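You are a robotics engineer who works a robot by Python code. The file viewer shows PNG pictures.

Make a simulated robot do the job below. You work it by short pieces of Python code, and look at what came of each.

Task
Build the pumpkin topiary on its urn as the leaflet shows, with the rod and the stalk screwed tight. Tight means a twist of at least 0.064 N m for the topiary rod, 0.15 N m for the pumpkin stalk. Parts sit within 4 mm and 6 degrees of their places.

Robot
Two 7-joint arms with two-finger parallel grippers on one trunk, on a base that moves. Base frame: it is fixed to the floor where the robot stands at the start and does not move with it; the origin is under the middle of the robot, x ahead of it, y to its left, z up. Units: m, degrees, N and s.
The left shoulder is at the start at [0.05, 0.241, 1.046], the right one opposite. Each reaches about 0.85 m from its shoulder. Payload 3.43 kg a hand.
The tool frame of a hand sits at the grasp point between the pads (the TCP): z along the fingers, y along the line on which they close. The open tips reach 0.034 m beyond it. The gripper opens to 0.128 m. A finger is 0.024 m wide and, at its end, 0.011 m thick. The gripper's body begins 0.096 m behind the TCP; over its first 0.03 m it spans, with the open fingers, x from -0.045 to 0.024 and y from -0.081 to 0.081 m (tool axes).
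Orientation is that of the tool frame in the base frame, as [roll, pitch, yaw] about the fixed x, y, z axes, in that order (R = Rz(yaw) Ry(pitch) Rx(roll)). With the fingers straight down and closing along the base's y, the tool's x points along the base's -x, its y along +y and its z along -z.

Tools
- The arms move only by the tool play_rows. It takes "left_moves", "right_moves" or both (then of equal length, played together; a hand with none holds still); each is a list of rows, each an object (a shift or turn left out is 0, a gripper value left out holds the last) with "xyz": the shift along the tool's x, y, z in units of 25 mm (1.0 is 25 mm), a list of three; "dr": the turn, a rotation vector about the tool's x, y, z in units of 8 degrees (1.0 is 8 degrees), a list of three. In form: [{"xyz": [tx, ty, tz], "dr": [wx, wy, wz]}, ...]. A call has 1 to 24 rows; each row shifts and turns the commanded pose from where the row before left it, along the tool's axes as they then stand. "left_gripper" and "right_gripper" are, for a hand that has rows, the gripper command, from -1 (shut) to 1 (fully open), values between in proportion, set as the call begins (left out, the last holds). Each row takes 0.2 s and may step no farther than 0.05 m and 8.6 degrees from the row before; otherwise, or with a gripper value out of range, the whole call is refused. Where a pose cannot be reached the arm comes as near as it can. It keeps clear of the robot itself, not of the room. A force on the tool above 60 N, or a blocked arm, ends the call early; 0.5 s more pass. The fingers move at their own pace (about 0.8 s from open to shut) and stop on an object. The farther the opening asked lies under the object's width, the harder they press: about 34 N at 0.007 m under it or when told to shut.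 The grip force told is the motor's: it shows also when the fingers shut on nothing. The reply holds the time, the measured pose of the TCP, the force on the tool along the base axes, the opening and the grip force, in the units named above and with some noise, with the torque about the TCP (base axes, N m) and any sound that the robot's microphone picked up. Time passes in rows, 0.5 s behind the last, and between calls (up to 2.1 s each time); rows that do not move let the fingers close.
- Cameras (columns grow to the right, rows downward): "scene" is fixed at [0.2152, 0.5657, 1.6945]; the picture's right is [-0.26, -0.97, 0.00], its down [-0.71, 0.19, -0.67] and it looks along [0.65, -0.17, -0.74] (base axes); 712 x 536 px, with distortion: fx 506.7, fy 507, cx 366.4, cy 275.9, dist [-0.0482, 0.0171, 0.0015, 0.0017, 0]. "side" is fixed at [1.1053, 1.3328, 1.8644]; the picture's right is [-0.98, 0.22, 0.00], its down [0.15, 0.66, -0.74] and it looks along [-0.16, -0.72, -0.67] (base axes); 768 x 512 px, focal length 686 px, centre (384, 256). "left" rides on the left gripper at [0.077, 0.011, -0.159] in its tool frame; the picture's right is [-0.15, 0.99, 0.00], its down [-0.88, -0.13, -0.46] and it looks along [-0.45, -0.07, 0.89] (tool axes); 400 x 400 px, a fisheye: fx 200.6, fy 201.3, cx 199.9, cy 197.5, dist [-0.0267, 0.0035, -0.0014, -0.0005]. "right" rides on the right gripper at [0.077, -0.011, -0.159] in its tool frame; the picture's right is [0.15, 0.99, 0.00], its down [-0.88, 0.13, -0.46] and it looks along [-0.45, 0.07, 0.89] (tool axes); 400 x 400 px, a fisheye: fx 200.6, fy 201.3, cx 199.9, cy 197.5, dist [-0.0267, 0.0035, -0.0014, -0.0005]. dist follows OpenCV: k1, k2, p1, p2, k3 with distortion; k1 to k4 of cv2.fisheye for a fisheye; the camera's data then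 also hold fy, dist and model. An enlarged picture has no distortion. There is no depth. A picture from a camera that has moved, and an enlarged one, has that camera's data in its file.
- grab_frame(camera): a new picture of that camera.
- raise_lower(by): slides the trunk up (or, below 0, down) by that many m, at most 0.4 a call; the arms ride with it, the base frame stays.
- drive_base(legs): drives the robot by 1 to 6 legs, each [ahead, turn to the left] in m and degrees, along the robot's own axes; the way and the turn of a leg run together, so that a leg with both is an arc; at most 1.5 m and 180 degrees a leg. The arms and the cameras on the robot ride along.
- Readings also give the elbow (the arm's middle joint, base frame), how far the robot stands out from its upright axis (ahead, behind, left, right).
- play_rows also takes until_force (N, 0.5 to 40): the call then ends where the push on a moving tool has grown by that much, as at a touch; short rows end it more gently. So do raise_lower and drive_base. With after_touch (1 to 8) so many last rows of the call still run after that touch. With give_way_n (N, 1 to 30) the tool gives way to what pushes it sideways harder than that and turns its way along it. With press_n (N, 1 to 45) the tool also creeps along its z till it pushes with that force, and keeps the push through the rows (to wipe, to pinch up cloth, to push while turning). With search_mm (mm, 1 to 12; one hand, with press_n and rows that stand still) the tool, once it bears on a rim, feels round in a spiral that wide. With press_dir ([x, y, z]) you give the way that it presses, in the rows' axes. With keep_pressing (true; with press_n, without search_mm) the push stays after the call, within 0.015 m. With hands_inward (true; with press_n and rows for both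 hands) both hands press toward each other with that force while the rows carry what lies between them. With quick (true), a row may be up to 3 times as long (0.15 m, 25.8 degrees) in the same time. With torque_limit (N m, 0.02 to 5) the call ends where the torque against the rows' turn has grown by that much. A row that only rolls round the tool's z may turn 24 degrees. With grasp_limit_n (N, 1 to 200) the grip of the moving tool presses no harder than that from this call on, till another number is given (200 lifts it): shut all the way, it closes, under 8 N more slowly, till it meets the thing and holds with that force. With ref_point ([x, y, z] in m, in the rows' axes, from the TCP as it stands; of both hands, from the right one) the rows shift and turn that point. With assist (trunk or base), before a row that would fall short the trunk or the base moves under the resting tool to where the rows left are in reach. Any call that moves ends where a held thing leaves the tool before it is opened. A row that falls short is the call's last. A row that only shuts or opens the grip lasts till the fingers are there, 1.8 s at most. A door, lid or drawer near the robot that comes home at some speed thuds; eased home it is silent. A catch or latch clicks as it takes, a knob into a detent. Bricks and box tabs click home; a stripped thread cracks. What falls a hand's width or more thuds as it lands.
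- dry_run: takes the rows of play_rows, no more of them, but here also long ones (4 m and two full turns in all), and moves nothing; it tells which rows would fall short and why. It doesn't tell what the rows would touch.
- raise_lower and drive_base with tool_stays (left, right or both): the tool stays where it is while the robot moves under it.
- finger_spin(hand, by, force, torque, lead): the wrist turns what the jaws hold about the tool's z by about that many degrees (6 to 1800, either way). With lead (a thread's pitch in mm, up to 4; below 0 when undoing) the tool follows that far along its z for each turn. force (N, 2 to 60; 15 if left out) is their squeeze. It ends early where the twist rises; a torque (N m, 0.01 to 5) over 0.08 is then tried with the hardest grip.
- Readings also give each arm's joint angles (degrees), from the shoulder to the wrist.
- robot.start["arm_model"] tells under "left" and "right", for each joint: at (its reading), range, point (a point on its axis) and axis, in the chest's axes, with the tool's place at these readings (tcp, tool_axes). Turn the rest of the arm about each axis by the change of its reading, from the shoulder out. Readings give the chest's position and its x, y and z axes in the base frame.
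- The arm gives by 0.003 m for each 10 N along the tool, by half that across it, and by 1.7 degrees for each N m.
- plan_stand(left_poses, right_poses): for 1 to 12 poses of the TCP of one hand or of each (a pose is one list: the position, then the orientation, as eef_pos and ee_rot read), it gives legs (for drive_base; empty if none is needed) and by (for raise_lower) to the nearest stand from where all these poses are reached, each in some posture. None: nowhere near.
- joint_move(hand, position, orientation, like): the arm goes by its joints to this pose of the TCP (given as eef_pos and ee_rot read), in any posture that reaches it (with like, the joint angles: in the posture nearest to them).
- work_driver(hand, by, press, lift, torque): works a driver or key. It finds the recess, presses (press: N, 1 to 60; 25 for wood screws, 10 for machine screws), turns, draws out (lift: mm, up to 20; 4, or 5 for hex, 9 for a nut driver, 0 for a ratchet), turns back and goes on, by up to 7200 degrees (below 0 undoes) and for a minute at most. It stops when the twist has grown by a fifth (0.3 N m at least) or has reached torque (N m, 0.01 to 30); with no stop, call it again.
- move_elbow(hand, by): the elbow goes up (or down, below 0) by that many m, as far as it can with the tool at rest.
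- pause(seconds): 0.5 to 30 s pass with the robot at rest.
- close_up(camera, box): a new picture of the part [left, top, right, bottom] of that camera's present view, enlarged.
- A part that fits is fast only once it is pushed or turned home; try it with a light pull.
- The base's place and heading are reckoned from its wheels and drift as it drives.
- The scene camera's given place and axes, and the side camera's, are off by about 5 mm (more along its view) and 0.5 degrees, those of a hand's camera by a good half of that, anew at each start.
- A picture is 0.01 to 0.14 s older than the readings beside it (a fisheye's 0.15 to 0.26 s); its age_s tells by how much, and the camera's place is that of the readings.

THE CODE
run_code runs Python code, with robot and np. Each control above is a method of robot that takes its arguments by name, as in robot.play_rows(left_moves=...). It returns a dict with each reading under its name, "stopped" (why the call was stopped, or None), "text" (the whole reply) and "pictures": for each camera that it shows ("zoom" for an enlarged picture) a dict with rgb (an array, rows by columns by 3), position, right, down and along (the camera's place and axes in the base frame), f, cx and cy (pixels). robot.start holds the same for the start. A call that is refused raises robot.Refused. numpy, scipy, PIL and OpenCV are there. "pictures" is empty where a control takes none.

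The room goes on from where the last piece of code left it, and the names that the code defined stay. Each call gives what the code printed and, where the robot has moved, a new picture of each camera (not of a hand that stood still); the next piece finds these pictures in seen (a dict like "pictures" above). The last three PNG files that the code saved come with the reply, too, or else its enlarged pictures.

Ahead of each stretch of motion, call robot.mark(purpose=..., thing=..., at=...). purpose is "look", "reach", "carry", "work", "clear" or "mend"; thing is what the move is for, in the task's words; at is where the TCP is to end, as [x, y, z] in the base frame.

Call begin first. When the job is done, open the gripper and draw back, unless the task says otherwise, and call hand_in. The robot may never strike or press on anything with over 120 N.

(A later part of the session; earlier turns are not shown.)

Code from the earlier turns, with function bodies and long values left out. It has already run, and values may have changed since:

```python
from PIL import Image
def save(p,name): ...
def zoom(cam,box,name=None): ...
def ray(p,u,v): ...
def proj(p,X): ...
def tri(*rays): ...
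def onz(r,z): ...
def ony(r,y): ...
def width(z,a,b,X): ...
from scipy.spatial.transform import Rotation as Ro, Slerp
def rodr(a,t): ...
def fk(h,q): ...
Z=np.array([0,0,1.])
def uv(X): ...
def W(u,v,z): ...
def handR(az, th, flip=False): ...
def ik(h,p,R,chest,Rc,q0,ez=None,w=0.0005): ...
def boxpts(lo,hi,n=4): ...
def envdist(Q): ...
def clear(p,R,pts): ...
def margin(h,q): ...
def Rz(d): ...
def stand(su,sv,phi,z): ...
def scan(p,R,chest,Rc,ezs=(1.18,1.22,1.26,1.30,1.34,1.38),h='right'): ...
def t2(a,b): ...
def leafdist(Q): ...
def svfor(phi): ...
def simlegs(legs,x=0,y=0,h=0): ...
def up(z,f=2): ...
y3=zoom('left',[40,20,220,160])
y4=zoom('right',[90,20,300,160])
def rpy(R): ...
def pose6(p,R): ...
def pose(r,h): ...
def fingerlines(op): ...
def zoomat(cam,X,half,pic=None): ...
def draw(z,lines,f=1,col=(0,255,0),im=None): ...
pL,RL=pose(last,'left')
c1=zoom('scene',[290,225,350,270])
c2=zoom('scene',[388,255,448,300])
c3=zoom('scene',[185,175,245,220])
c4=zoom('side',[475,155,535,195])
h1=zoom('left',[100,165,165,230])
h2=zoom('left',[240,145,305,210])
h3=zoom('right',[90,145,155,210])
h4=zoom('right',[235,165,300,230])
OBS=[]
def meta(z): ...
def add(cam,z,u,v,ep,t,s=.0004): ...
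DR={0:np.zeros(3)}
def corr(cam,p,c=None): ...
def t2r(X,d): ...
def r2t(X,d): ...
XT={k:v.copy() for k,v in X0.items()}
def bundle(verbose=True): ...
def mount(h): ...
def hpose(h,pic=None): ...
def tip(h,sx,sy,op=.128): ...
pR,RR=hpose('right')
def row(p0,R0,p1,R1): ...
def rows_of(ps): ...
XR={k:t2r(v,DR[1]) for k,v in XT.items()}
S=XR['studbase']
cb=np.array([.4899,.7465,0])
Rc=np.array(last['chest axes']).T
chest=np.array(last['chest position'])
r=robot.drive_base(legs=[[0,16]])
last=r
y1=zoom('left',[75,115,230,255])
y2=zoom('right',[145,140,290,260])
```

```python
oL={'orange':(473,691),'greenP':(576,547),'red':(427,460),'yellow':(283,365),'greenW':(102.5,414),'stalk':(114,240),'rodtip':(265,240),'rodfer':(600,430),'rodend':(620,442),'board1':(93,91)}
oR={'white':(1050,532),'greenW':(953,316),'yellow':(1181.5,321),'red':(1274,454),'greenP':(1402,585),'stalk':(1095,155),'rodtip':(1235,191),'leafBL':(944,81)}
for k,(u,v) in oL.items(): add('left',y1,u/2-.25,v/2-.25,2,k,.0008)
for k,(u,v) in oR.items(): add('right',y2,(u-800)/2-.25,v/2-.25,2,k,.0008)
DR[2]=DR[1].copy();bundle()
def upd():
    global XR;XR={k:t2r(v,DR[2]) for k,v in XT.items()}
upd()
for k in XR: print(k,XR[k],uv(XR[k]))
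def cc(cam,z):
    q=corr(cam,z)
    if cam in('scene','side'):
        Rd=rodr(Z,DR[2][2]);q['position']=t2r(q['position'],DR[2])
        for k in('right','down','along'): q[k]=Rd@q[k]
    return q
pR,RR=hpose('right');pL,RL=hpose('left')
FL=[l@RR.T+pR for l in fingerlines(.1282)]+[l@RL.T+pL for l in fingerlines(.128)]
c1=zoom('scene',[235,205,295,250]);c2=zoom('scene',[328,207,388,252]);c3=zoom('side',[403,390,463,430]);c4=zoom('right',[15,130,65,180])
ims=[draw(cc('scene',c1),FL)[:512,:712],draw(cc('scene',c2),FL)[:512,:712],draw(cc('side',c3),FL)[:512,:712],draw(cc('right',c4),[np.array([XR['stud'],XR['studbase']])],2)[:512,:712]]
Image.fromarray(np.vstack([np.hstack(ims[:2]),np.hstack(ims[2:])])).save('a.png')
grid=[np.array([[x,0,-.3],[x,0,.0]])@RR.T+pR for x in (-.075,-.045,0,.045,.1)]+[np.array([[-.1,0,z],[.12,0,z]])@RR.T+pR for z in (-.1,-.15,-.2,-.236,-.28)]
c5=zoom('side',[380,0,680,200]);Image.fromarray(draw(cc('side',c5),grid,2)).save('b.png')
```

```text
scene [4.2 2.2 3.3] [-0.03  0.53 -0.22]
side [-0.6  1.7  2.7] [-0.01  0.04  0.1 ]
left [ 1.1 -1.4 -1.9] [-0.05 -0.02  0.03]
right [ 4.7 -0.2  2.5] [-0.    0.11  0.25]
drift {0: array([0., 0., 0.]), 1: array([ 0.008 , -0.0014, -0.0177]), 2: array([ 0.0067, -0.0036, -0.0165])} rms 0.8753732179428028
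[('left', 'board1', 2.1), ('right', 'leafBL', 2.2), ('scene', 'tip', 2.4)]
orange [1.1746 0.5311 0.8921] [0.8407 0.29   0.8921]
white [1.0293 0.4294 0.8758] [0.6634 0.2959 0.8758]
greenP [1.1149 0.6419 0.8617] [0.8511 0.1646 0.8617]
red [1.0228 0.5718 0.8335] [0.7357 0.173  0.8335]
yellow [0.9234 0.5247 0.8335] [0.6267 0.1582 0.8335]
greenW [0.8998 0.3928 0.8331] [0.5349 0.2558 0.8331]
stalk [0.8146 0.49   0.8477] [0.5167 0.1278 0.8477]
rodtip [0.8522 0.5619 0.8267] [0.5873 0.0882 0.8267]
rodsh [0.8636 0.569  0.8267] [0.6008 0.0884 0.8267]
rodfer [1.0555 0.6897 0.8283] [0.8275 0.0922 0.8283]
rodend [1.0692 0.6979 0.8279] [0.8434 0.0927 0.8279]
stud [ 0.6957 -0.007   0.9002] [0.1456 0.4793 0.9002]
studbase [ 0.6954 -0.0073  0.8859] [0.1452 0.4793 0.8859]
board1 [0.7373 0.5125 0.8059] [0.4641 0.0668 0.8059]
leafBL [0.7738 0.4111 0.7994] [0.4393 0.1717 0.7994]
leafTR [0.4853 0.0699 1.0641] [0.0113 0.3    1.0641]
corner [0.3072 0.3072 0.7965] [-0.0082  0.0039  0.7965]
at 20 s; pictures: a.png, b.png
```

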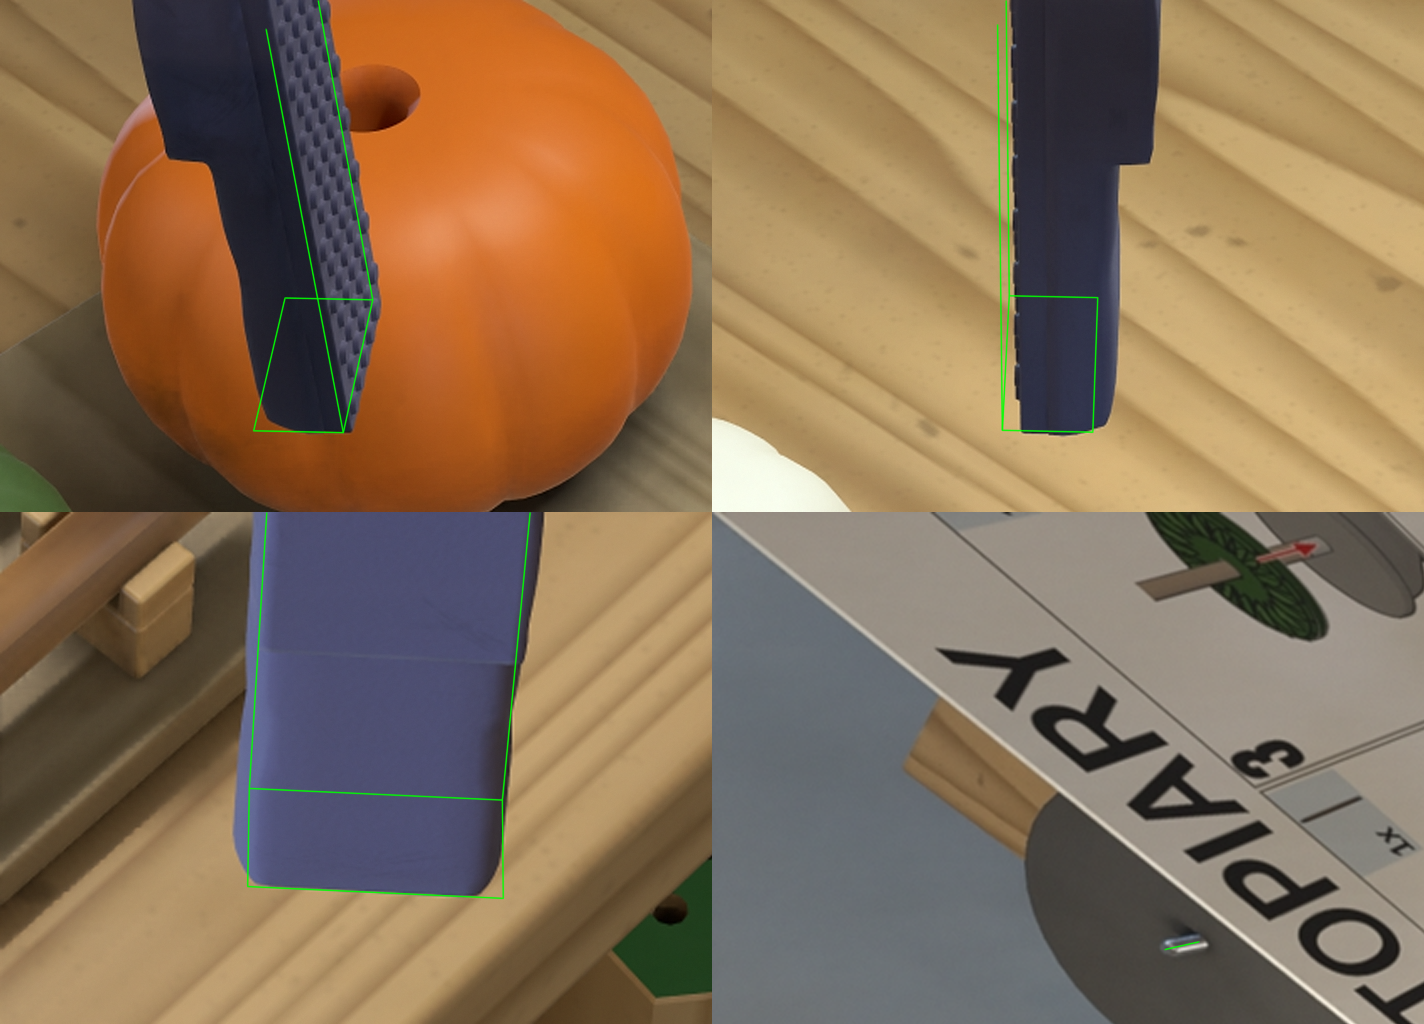

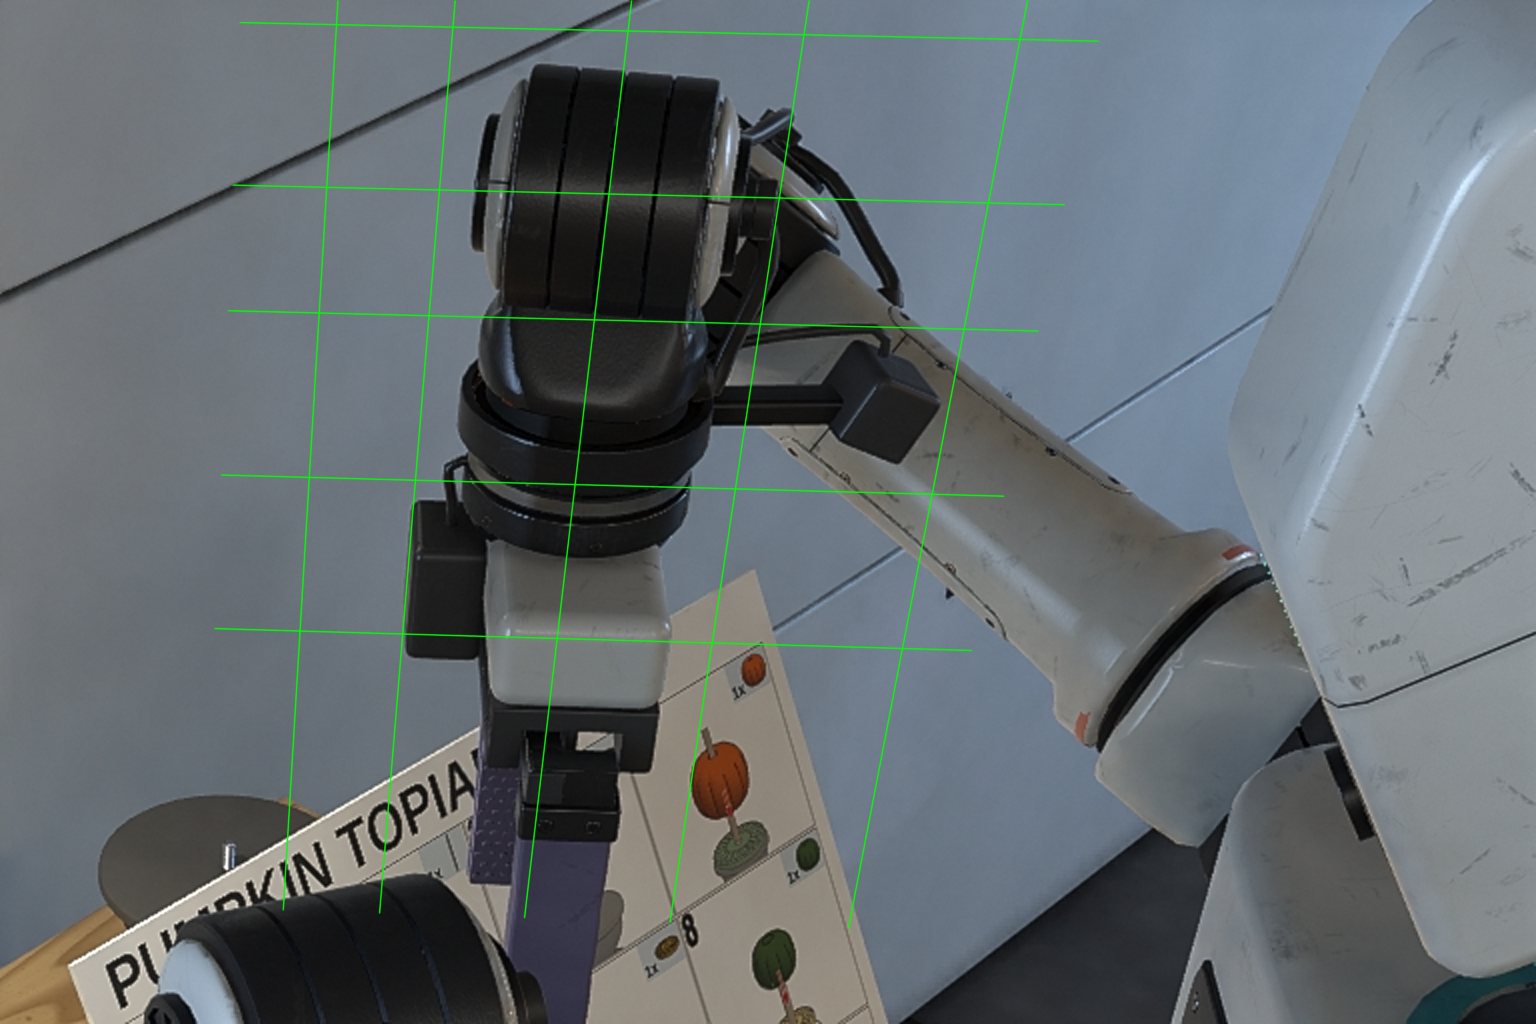

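```python
add('scene',c1,351,432,2,tip('right',1,1),.0006);add('scene',c2,1021-712,432,2,tip('right',1,-1),.0006);add('side',c3,367,893-512,2,pL+RL@[0,.0745,.0335],.001)
add('right',c4,(1167-712)/2,(947-512)/2,2,'stud',.0008);add('right',c4,(1201-712)/2,(942-512)/2,2,'studbase',.001)
bundle();upd();print(XR['stud'],XR['rodfer'],XR['rodsh'])
HP=np.vstack([boxpts([-.026,-.083,-.135],[.026,.083,-.096],5),boxpts([-.045,-.02,-.14],[-.02,.02,-.096],3),boxpts([.063,-.027,-.193],[.099,.005,-.155],3),boxpts([-.012,-.078,-.096],[.012,.078,.034],4)])
def leafdist(Q):
    a=np.array([.166,.799]);b=np.array([.310,1.066]);d=b-a
    t=np.clip(((Q[:,1:]-a)@d)/(d@d),0,1);e=np.linalg.norm(Q[:,1:]-(a+t[:,None]*d),axis=1)
    du=np.maximum(0,np.maximum(.011-Q[:,0],Q[:,0]-.440));return np.hypot(e,du)
def envdist(Q): return np.minimum(np.minimum(leafdist(Q),np.hypot(Q[:,0]-.513,Q[:,1]-.57)-.012),.71-Q[:,1])
from scipy.interpolate import PchipInterpolator, CubicSpline
def path(wps,vmax=.04,wmax=7.8,nmin=3,ease=(1,1)):
    ps=np.array([w[0] for w in wps]);Rs=Ro.from_matrix(np.array([w[1] for w in wps]))
    d=[max(np.linalg.norm(ps[i+1]-ps[i])/vmax,np.degrees((Rs[i].inv()*Rs[i+1]).magnitude())/wmax,1e-3) for i in range(len(ps)-1)]
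    s=np.r_[0,np.cumsum(d)];fp=PchipInterpolator(s,ps)
    q=Rs.as_quat()
    for i in range(1,len(q)):
        if q[i]@q[i-1]<0:q[i]*=-1
    fq=PchipInterpolator(s,q)
    ss=np.linspace(0,s[-1],600);pp=fp(ss);rr=Ro.from_quat(fq(ss))
    c=np.r_[0,np.cumsum(np.maximum(np.linalg.norm(np.diff(pp,axis=0),axis=1)/vmax,np.degrees((rr[:-1].inv()*rr[1:]).magnitude())/wmax)+1e-9)]
    n=nmin
    while True:
        k=np.arange(n)+.5;w=np.ones(n)
        if ease[0]:w=np.minimum(w,k/2.0)
        if ease[1]:w=np.minimum(w,(n-k)/2.5)
        if w.sum()>=c[-1]:break
        n+=1
    st=np.interp(np.r_[0,np.cumsum(w)]/w.sum()*c[-1],c,ss)
    return [(fp(t),Ro.from_quat(fq(t)).as_matrix()) for t in st]
def resample(ps,n):
    t=np.linspace(0,len(ps)-1,n+1);k=np.arange(len(ps));sl=Slerp(k,Ro.from_matrix(np.array([p[1] for p in ps])));f=PchipInterpolator(k,np.array([p[0] for p in ps]))
    return [(f(x),sl(x).as_matrix()) for x in t]
CMD={'left':hpose('left'),'right':hpose('right')}
def show(r,hs):
    for h in hs:
        p,R=hpose(h);e=p-CMD[h][0]
        print(h,'pos',p,'err mm',(e*1000).round(1),'deg',np.degrees(Ro.from_matrix(R@CMD[h][1].T).as_rotvec()).round(2),'F',r[h+'_ft_force'],'T',r[h+'_ft_torque'],'op',r[h+'_opening'],r[h+'_grip_force'],'q',r[h+'_joint angles'],'elbow',uv(r[h+'_elbow']).round(3))
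    ex=[l for l in r['text'].split('\n') if not l.startswith(('left_','right_','trunk travel','robot x','stands out','chest axes','stops so far'))];print(ex)
def go(left=None,right=None,lop=None,rop=None,quiet=False,**kw):
    if left and right and len(left)!=len(right):
        n=max(len(left),len(right))-1;left,right=resample(left,n),resample(right,n)
    hs={h:p for h,p in (('left',left),('right',right)) if p};n=len(next(iter(hs.values())))-1
    assert n<=24,n
    a={h+'_moves':rows_of(p) for h,p in hs.items()}
    if lop is not None:a['left_gripper']=float(np.clip(lop/.064-1,-1,1))
    if rop is not None:a['right_gripper']=float(np.clip(rop/.064-1,-1,1))
    global last
    last=robot.play_rows(**a,**kw)
    for h,p in hs.items(): CMD[h]=p[-1]
    if not quiet or last['stopped']: show(last,hs)
    if last['stopped'] or any(k in kw for k in('press_n','give_way_n')):
        for h in hs: CMD[h]=hpose(h)
    return last
def hold(h,n=1): return [CMD[h]]*(n+1)
def dry(left=None,right=None):
    a={}
    n=min(24,max(len(p) for p in (left,right) if p)-1)
    if left:a['left_moves']=rows_of(resample(left,n))
    if right:a['right_moves']=rows_of(resample(right,n))
    return robot.dry_run(**a)['text']
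def sim(h,ps,q=None,every=3):
    q=np.array(last[h+'_joint angles'],float) if q is None else q;ch=np.array(last['chest position']);Rc=np.array(last['chest axes']).T
    for i,(p,R) in enumerate(ps):
        q,e,pts=ik(h,p,R,ch,Rc,q,None,w=.002)
        if i%every==0 or i==len(ps)-1 or e>1e-3: print(i,q.round(),round(e,4),uv(pts[3]).round(2),(clear(p,R,pts)*1000).round())
    return q
rd=XR['rodfer']-XR['rodtip'];rd[2]=0;rd/=np.linalg.norm(rd);az=np.degrees(np.arctan2(rd[1],rd[0]));print(az)
gp=XR['rodsh']+rd*.095;gp[2]=.8275+.022
RLg=handR(az,0,True)
pa=path([CMD['left'],(gp+[0,0,.11],RLg),(gp+[0,0,.05],RLg)]);print(len(pa));q=sim('left',pa)
hh=np.array([np.cos(np.radians(45)),np.sin(np.radians(45)),0]);zR=(hh-Z)/2**.5;yR=(hh+Z)/2**.5
RRh=np.stack([np.cross(yR,zR),yR,zR],1);RLh=np.stack([-zR,np.cross(-yR,-zR),-yR],1)
Xc=np.array([.94,.60,1.02])
pb=path([(gp,RLg),(gp+[0,0,.05],RLg),(Xc+.022*yR,RLh)]);print(len(pb));sim('left',pb,q)
pc=path([CMD['right'],(Xc-zR*(.095+.013+.034+.02),RRh)]);print(len(pc));sim('right',pc)
print(dry(left=pa+pb),dry(right=pc))
```

```text
scene [2.5 2.7 4.4] [ 0.06  0.64 -0.18]
side [0.9 0.2 4.4] [-0.04 -0.05  0.22]
left [ 1.1 -1.8 -1.8] [-0.14 -0.03  0.01]
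right [ 4.8 -0.5  2.4] [-0.12  0.12  0.21]
drift {0: array([0., 0., 0.]), 1: array([ 0.0069, -0.0018, -0.0155]), 2: array([ 0.0063, -0.0028, -0.0159])} rms 0.9011288107458924
[('left', 'rodfer', 2.2), ('right', 'leafBL', 2.3), ('scene', 'tip', 2.1)]
[ 0.6965 -0.0064  0.9003] [1.0558 0.6896 0.8294] [0.8643 0.5693 0.8275]
32.13247821962462
13
0 [ 111.   39.  -77.  101.  -68.  112. -112.] 0.0 [ 0.89 -0.32  1.31] [433. 538. 574. 638.]
3 [109.  31. -81.  97. -71. 105. -94.] 0.0 [ 0.88 -0.27  1.31] [370. 473. 509. 638.]
6 [103.  19. -88.  90. -78.  96. -71.] 0.0 [ 0.86 -0.21  1.28] [290. 369. 402. 623.]
9 [ 93.  12. -96.  84. -87.  85. -59.] 0.0 [ 0.84 -0.17  1.23] [251. 295. 316. 580.]
12 [  86.   11. -100.   82.  -92.   79.  -59.] 0.0 [ 0.83 -0.17  1.19] [228. 273. 292. 562.]
12
0 [  82.    9. -103.   78.  -95.   75.  -60.] 0.0 [ 0.83 -0.17  1.17] [212. 259. 277. 546.]
3 [ 88.  12. -98.  83. -90.  81. -60.] 0.0 [ 0.84 -0.17  1.2 ] [238. 281. 302. 569.]
6 [ 89.  19. -87.  79. -75.  83. -66.] 0.0 [ 0.86 -0.2   1.21] [252. 345. 383. 603.]
9 [ 83.  23. -78.  74. -62.  82. -71.] 0.0 [ 0.87 -0.23  1.18] [256. 389. 442. 611.]
11 [ 80.  24. -76.  73. -59.  82. -72.] 0.0 [ 0.88 -0.23  1.17] [257. 398. 454. 612.]
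10
0 [112.  42. -68. 112. -58. 115. -99.] 0.0 [0.23 0.22 1.32] [193. 334. 214. 202.]
3 [106.  49. -67. 116. -63. 102. -96.] 0.0 [0.2  0.23 1.28] [173. 297. 183. 171.]
6 [ 95.  59. -66. 124. -73.  78. -91.] 0.0 [0.15 0.23 1.24] [164. 235. 142. 130.]
9 [ 87.  65. -68. 128. -81.  61. -87.] 0.0 [0.12 0.22 1.21] [152. 196. 125. 113.]
every row is in reach every row is in reach
at 20 s; pictures: scene, side
```

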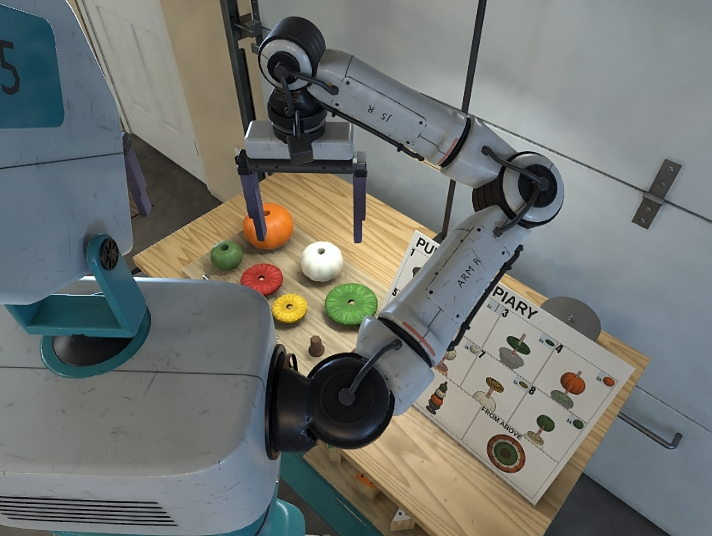

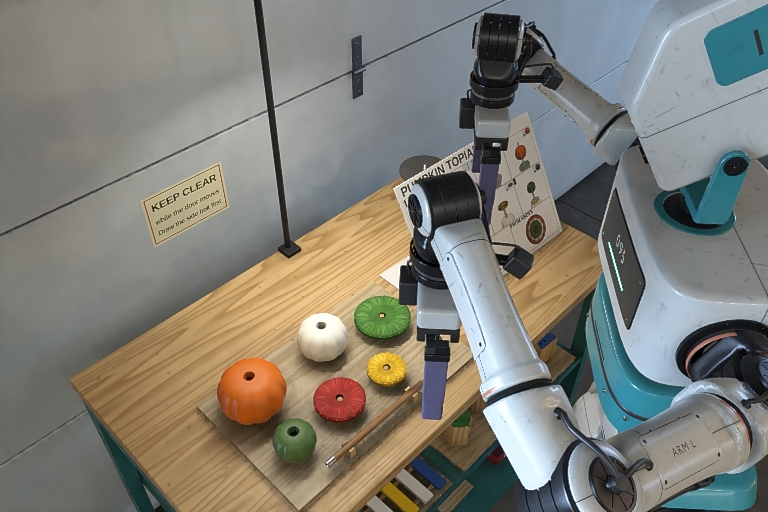

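```python
robot.mark(purpose='reach',thing='topiary rod',at=gp.tolist())
go(left=pa,lop=.032)
y1=zoom('left',[110,70,290,250])
rodl=[np.array([XR['rodtip'],XR['rodend']])]
def circ(c,r,n=40): t=np.linspace(0,2*np.pi,n);return c+np.stack([r*np.cos(t),r*np.sin(t),0*t],1)
Image.fromarray(draw(cc('left',y1),rodl+[circ(XR['yellow'],.007),circ(XR['red'],.007),circ(XR['stalk'],.01)],3)).save('a.png')
```

```text
left pos [0.9438 0.6208 0.8992] err mm [-0.9  1.  -0.3] deg [0.08 0.12 0.12] F [0.9, 0.1, -0.7] T [-0.01, 0.0, -0.01] op 0.0312 0.1 q [90.7, 9.9, -105.7, 81.6, -86.9, 74.8, -59.6] elbow [ 0.829 -0.168  1.215]
['clock: 22.9', "left joints allow a turn about the tool's z of: [110.0, -230.0]", 'chest position: [0.4921, 0.7501, 1.2136]']
at 23 s; pictures: scene, left, side, a.png
```

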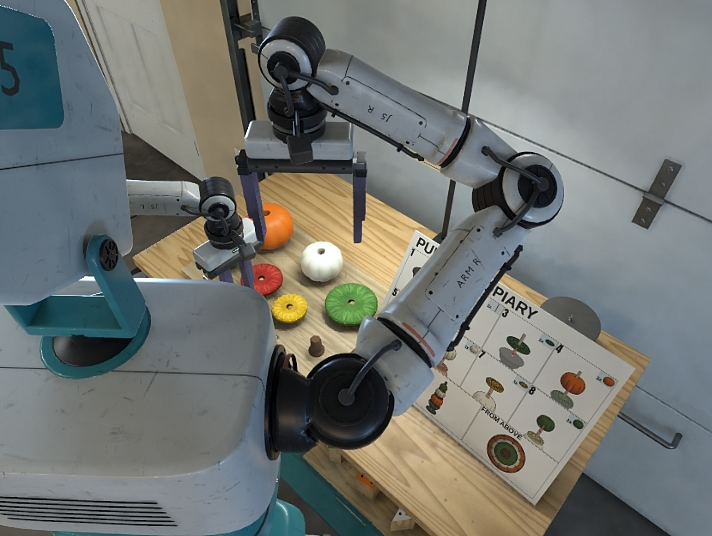

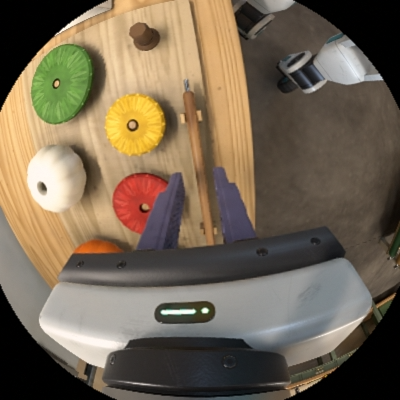

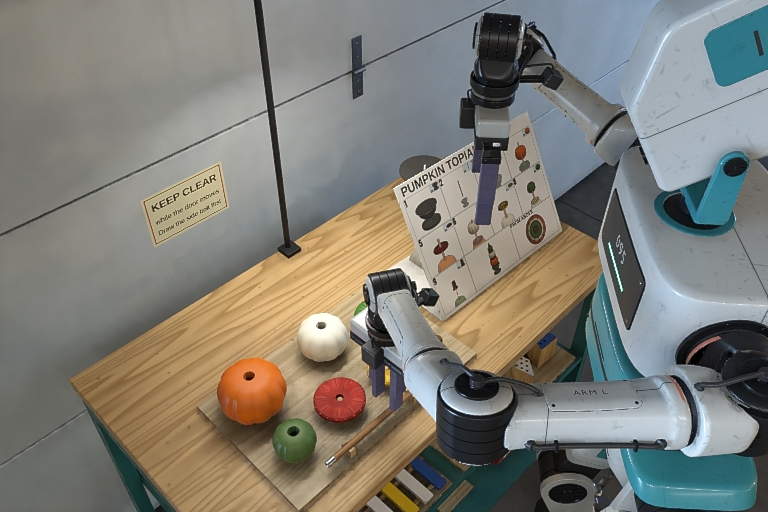

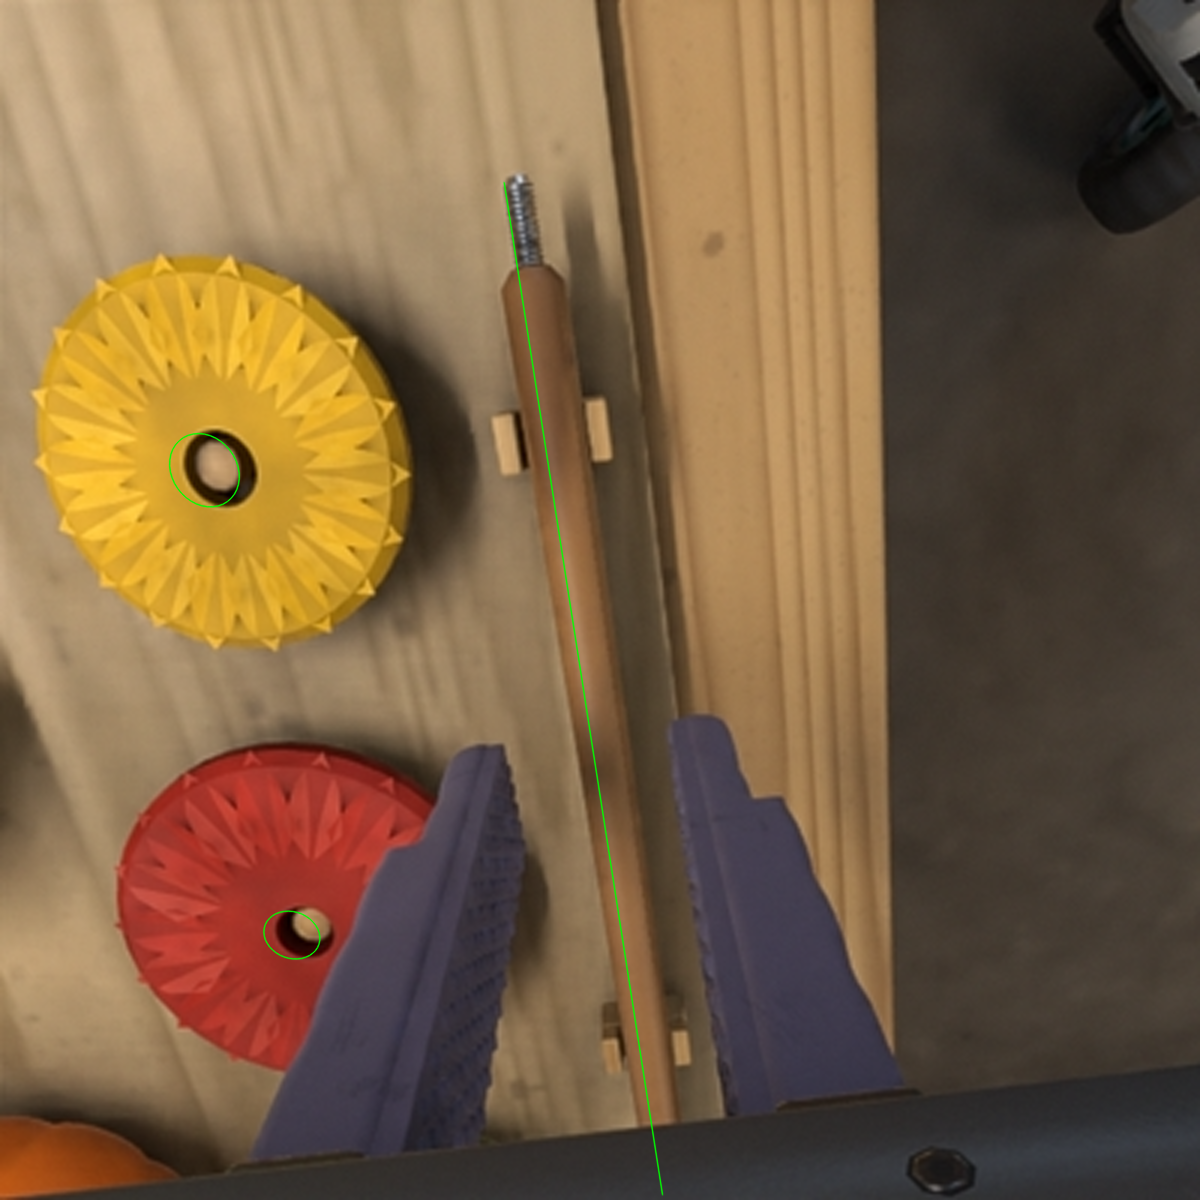

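```python
for k,(u,v) in {'yellow':(220,468),'red':(305,931),'rodtip':(518,178)}.items(): add('left',y1,u/3-.33,v/3-.33,2,k,.0005)
bundle();upd()
a=onz(ray(cc('left',y1),533/3-.33,290/3-.33),.8282);b=onz(ray(cc('left',y1),656/3-.33,1110/3-.33),.8282)
rd=(b-a)/np.linalg.norm(b-a);az=np.degrees(np.arctan2(rd[1],rd[0]));g2=a+rd*((gp-a)@rd);g2[2]=gp[2];print(az,g2-gp,XR['rodtip'],XR['rodfer'])
assert np.linalg.norm(g2-gp)<.004 and abs(az-32.1)<1
gp=g2;RLg=handR(az,0,True)
go(left=path([CMD['left'],(gp,RLg)],vmax=.025))
go(left=hold('left',1),lop=0)
```

```text
scene [6.3 0.5 3.7] [-0.21  0.41 -0.13]
side [-0.3 -1.9  5.8] [-0.17  0.12 -0.05]
left [ 0.3 -0.3 -2.2] [0.24 0.12 0.01]
right [4.  0.4 2.6] [0.17 0.33 0.24]
drift {0: array([0., 0., 0.]), 1: array([ 0.009 , -0.001 , -0.0162]), 2: array([ 0.0079, -0.0025, -0.0161])} rms 0.9528862104642545
[('left', 'rodfer', 2.3), ('right', 'leafBL', 2.4), ('scene', 'tip', 2.1), ('scene', 'tip', 2.2)]
32.02202169290189 [-0.001   0.0017  0.    ] [0.851  0.5638 0.8276] [1.0538 0.6916 0.8293]
left pos [0.9441 0.6225 0.8487] err mm [ 0.4  1.  -0.8] deg [0.12 0.08 0.15] F [0.5, -0.9, 0.4] T [-0.01, 0.0, 0.02] op 0.0312 0.1 q [85.7, 8.7, -108.4, 78.9, -90.6, 70.6, -59.8] elbow [ 0.824 -0.168  1.185]
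['clock: 24.3', "left joints allow a turn about the tool's z of: [110.0, -230.0]", 'chest position: [0.4921, 0.7502, 1.2136]']
left pos [0.9445 0.6224 0.8487] err mm [ 0.8  0.9 -0.8] deg [0.05 0.07 0.15] F [0.6, -2.1, 0.0] T [0.02, -0.04, -0.01] op 0.0118 33.8 q [85.7, 8.8, -108.4, 78.9, -90.6, 70.5, -59.9] elbow [ 0.824 -0.162  1.188]
['clock: 25.1', "left joints allow a turn about the tool's z of: [110.0, -230.0]", 'chest position: [0.4921, 0.75, 1.2136]']
at 25 s; pictures: scene, left, side
```

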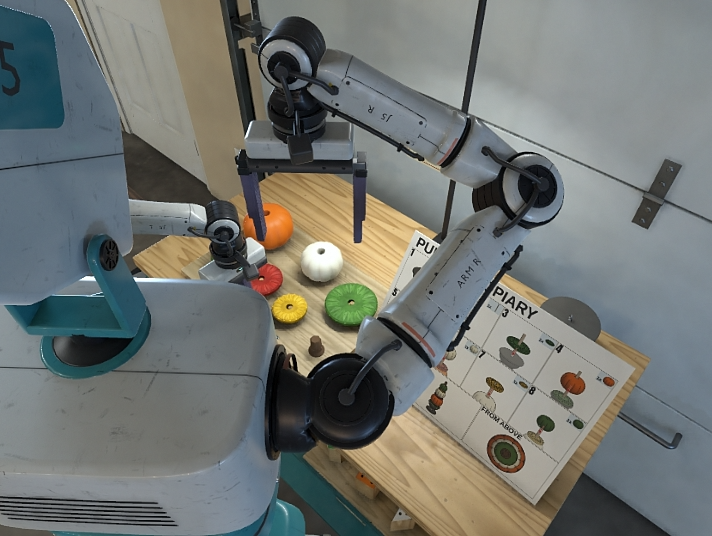

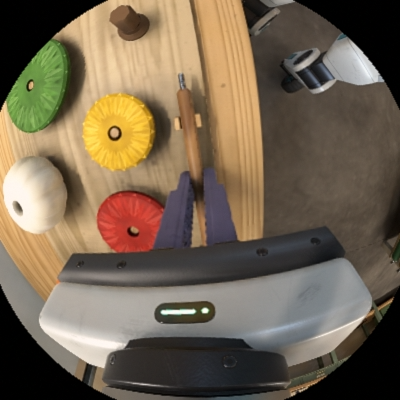

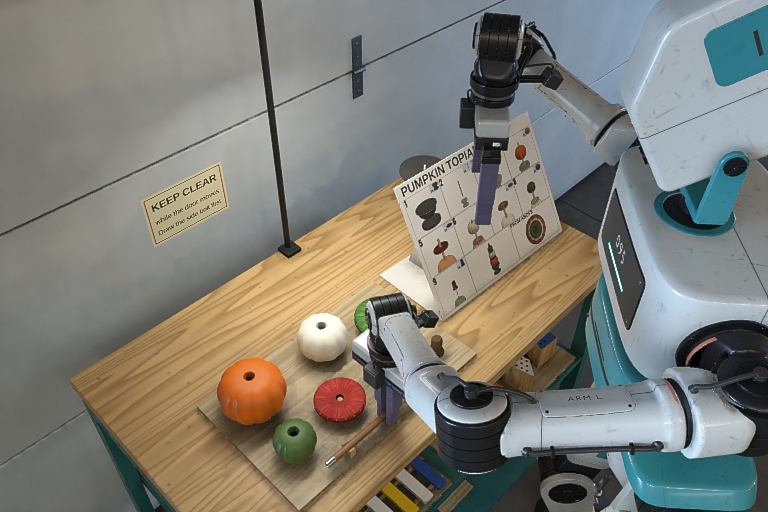

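```python
pb=path([CMD['left'],(gp+[0,0,.05],RLg),(Xc+.021*yR,RLh)]);pc=path([CMD['right'],(Xc-zR*(.095+.013+.034+.012),RRh)])
n=max(len(pb),len(pc))-1;pb,pc=resample(pb,n),resample(pc,n)
from scipy.spatial.distance import cdist
dm=[cdist(HP@a[1].T+a[0],HP@b[1].T+b[0]).min() for a,b in zip(pb,pc)];print(np.round(dm,3))
assert min(dm)>.04
robot.mark(purpose='carry',thing='topiary rod',at=pb[-1][0].tolist())
go(left=pb,right=pc,rop=.036)
pL,RL=hpose('left');pR,RR=hpose('right')
axL=[np.array([[.108,0,.0205],[-.146,0,.0205]])@RL.T+pL];axR=[np.array([[0,0,.0],[0,0,.30]])@RR.T+pR]
y1=zoom('right',[150,110,250,210]);y2=zoom('left',[125,30,275,200]);y3=zoomat('scene',Xc-zR*.05,55);y4=zoomat('side',Xc,60)
ims=[]
for c,z,f in (('right',y1,2),('left',y2,2),('scene',y3,1),('side',y4,1)):
    im=draw(cc(c,z),axL,f);ims.append(draw(cc(c,z),axR,f,(255,0,0),im))
Image.fromarray(np.hstack(ims[:2])).save('a.png');Image.fromarray(np.hstack([ims[2][:512],ims[3]])).save('b.png')
```

```text
[0.155 0.144 0.113 0.071 0.037 0.037 0.042 0.058 0.074 0.089 0.098 0.1  ]
Traceback (most recent call last):
  File "code28", line 6, in <module>
    assert min(dm)>.04
           ^^^^^^^^^^^
AssertionError
at 25 s; pictures: none, as the robot has not moved
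```

```python
pc=path([CMD['right'],(Xc-zR*(.095+.013+.034+.012),RRh)]);pc=[pc[0]]*(len(pb)-len(pc))+pc
dm=[cdist(HP@a[1].T+a[0],HP@b[1].T+b[0]).min() for a,b in zip(pb,pc)];print(np.round(dm,3))
assert min(dm)>.04
robot.mark(purpose='carry',thing='topiary rod',at=pb[-1][0].tolist())
go(left=pb,right=pc,rop=.036)
pL,RL=hpose('left');pR,RR=hpose('right')
axL=[np.array([[.108,0,.0205],[-.146,0,.0205]])@RL.T+pL];axR=[np.array([[0,0,.0],[0,0,.30]])@RR.T+pR]
y1=zoom('right',[150,110,250,210]);y2=zoom('left',[125,30,275,200]);y3=zoomat('scene',Xc-zR*.05,55);y4=zoomat('side',Xc,60)
ims=[]
for c,z,f in (('right',y1,2),('left',y2,2),('scene',y3,1),('side',y4,1)):
    im=draw(cc(c,z),axL,f);ims.append(draw(cc(c,z),axR,f,(255,0,0),im))
Image.fromarray(np.hstack(ims[:2])).save('a.png');Image.fromarray(np.hstack([ims[2][:512],ims[3]])).save('b.png')
```

```text
[0.155 0.147 0.123 0.09  0.064 0.059 0.057 0.066 0.079 0.091 0.098 0.1  ]
left pos [0.9488 0.6112 1.0347] err mm [-1.7  0.7 -0.1] deg [ 0.06 -0.28 -0.11] F [-0.5, 0.2, 0.1] T [0.0, -0.03, 0.02] op 0.0117 34.2 q [83.7, 25.0, -81.9, 72.9, -54.4, 78.9, -73.7] elbow [ 0.879 -0.233  1.188]
right pos [0.8628 0.5268 1.1278] err mm [-0.2  3.8 -1.1] deg [0.05 0.23 0.34] F [0.4, -0.1, 0.5] T [0.0, -0.01, -0.02] op 0.0361 0.0 q [86.6, 63.3, -68.5, 127.8, -82.4, 60.7, -86.1] elbow [0.132 0.217 1.215]
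['clock: 27.6', "left joints allow a turn about the tool's z of: [100.0, -280.0]", "right joints allow a turn about the tool's z of: [260.0, -80.0]", 'chest position: [0.4936, 0.7505, 1.2161]']
at 28 s; pictures: scene, right, left, side, a.png, b.png
```

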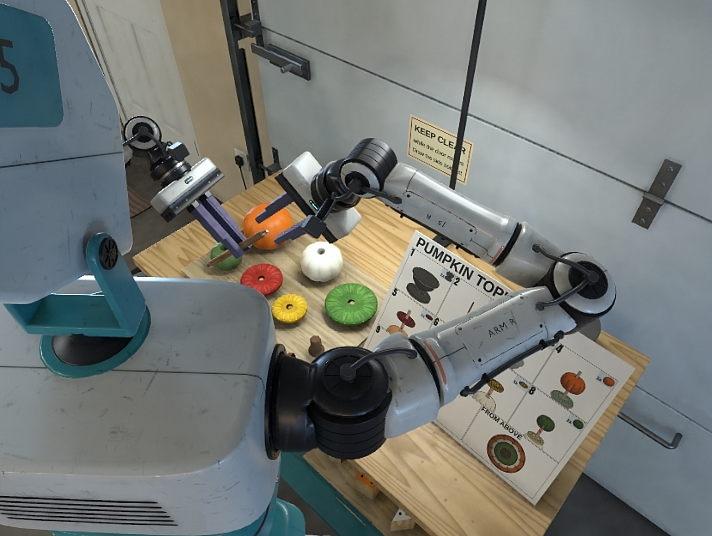

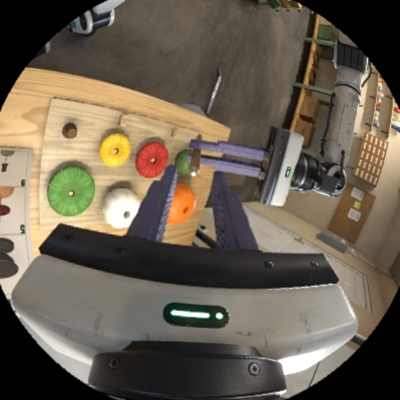

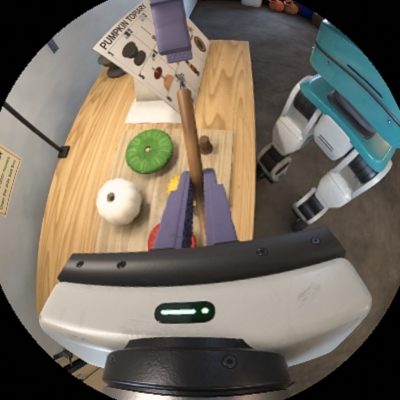

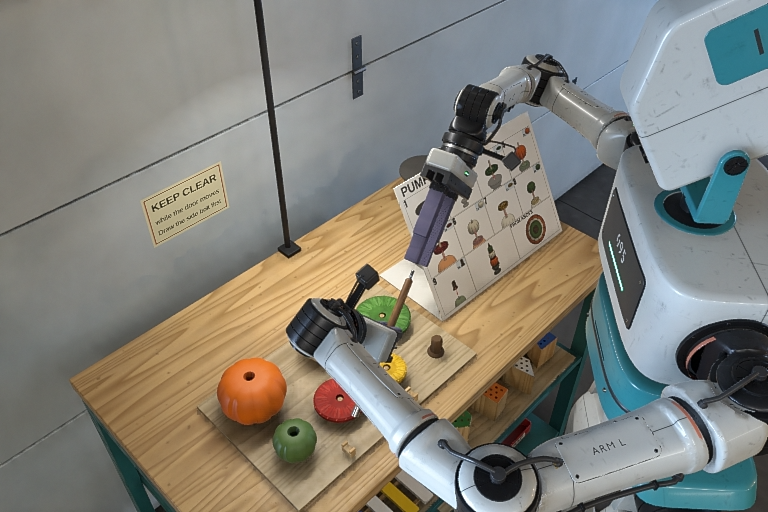

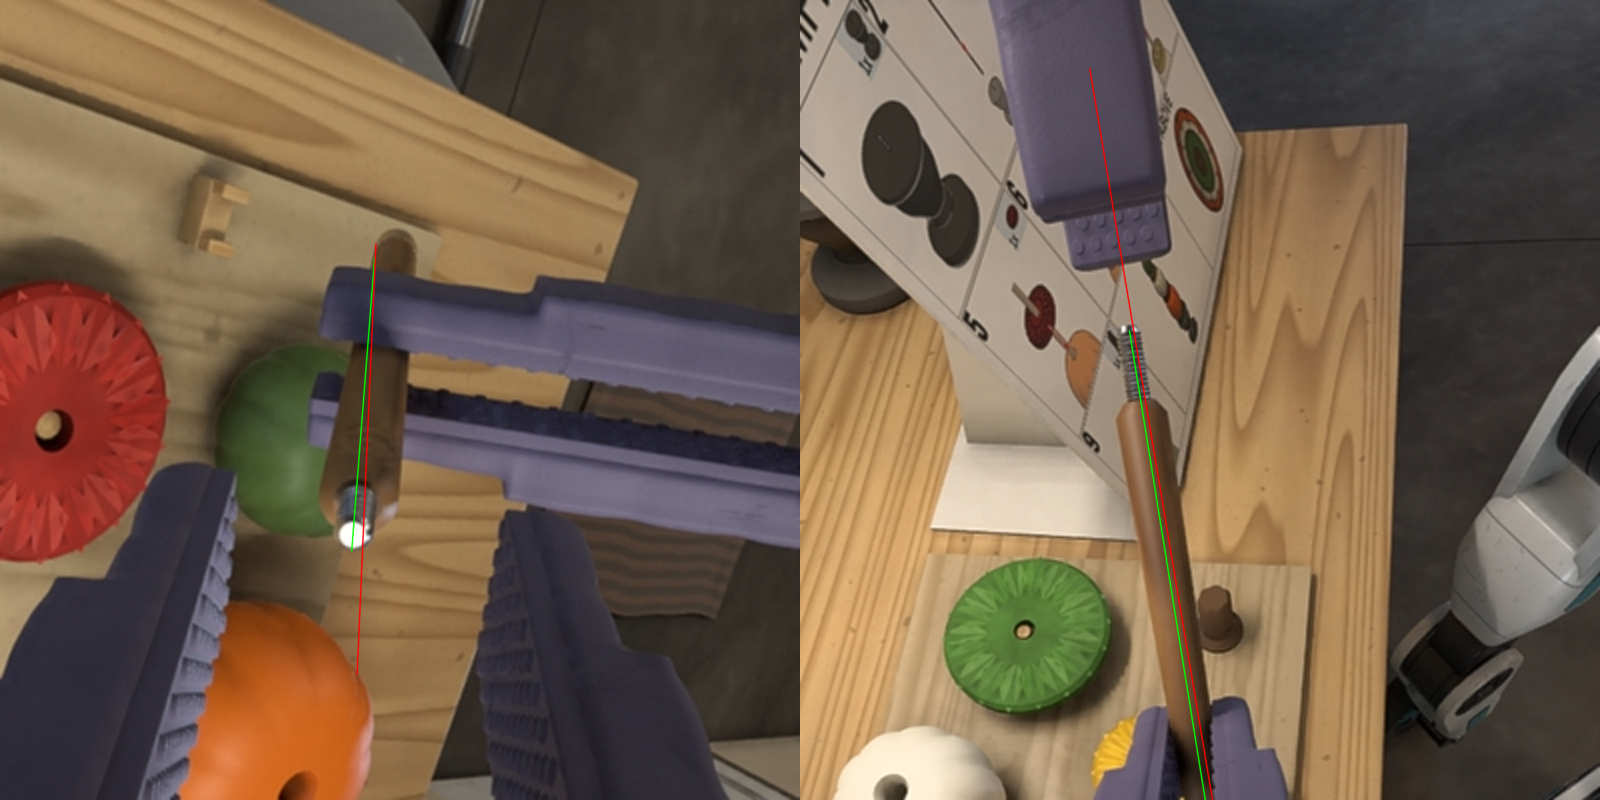

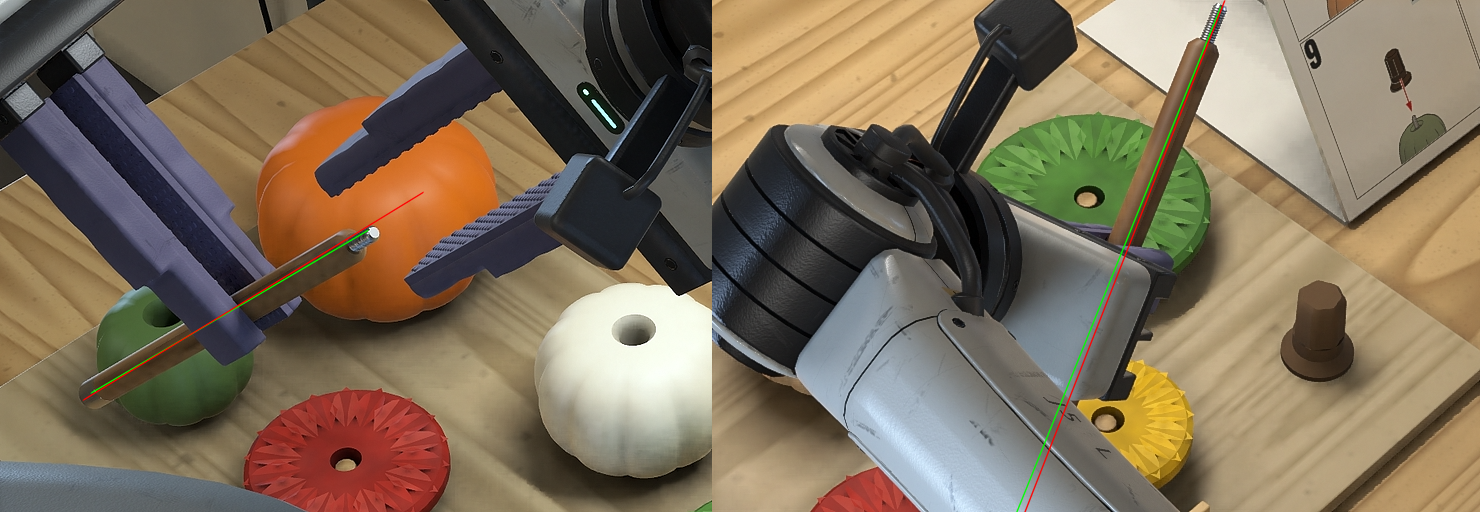

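```python
def plane(cam,z,a,b,f=1,off=0):
    q=cc(cam,z);r1=ray(q,(a[0]-off+.5)/f-.5,(a[1]+.5)/f-.5);r2=ray(q,(b[0]-off+.5)/f-.5,(b[1]+.5)/f-.5);n=np.cross(r1[1],r2[1]);return r1[0],n/np.linalg.norm(n)
def cut(planes,p,R,zz):
    A=[];b=[]
    for o,n in planes: A.append([n@R[:,0],n@R[:,1]]);b.append(n@(o-p-R[:,2]*zz))
    A=np.array(A);b=np.array(b);x=np.linalg.lstsq(A,b,rcond=None)[0];return x,(A@x-b)
pls=[plane('right',y1,(351,533),(396,248),2),plane('left',y2,(1129,328),(1189,700),2,800),plane('scene',y3,(374,233),(90,397)),plane('side',y4,(1220,6),(1125,240),1,712)]
for zz in (.05,.15,.29): print(zz,[ (1000*x).round(1) for x in cut(pls,pR,RR,zz)],(1000*cut(pls[:2],pR,RR,zz)[0]).round(1))
print((axL[0]-pR)@RR)
FL=[l@RR.T+pR for l in fingerlines(.0361)]+[l@RL.T+pL for l in fingerlines(.0117)]
Image.fromarray(np.hstack([draw(cc('right',y1),FL,2),draw(cc('left',y2),FL,2)])).save('a.png');Image.fromarray(draw(cc('scene',y3),FL,2)).save('b.png')
```

```text
0.05 [array([-1.3, -2.6]), array([-0.9,  0.2,  1. , -0.4])] [-1.  -1.7]
0.15 [array([-2. , -0.4]), array([-2. , -0. ,  2.2, -0.4])] [-1.9  1.5]
0.29 [array([-2.9,  2.5]), array([-3.5, -0.4,  3.8, -0.4])] [-3.1  6. ]
[[-0.0011 -0.0015  0.0431]
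 [-0.0036  0.0001  0.2971]]
at 28 s; pictures: a.png, b.png
```

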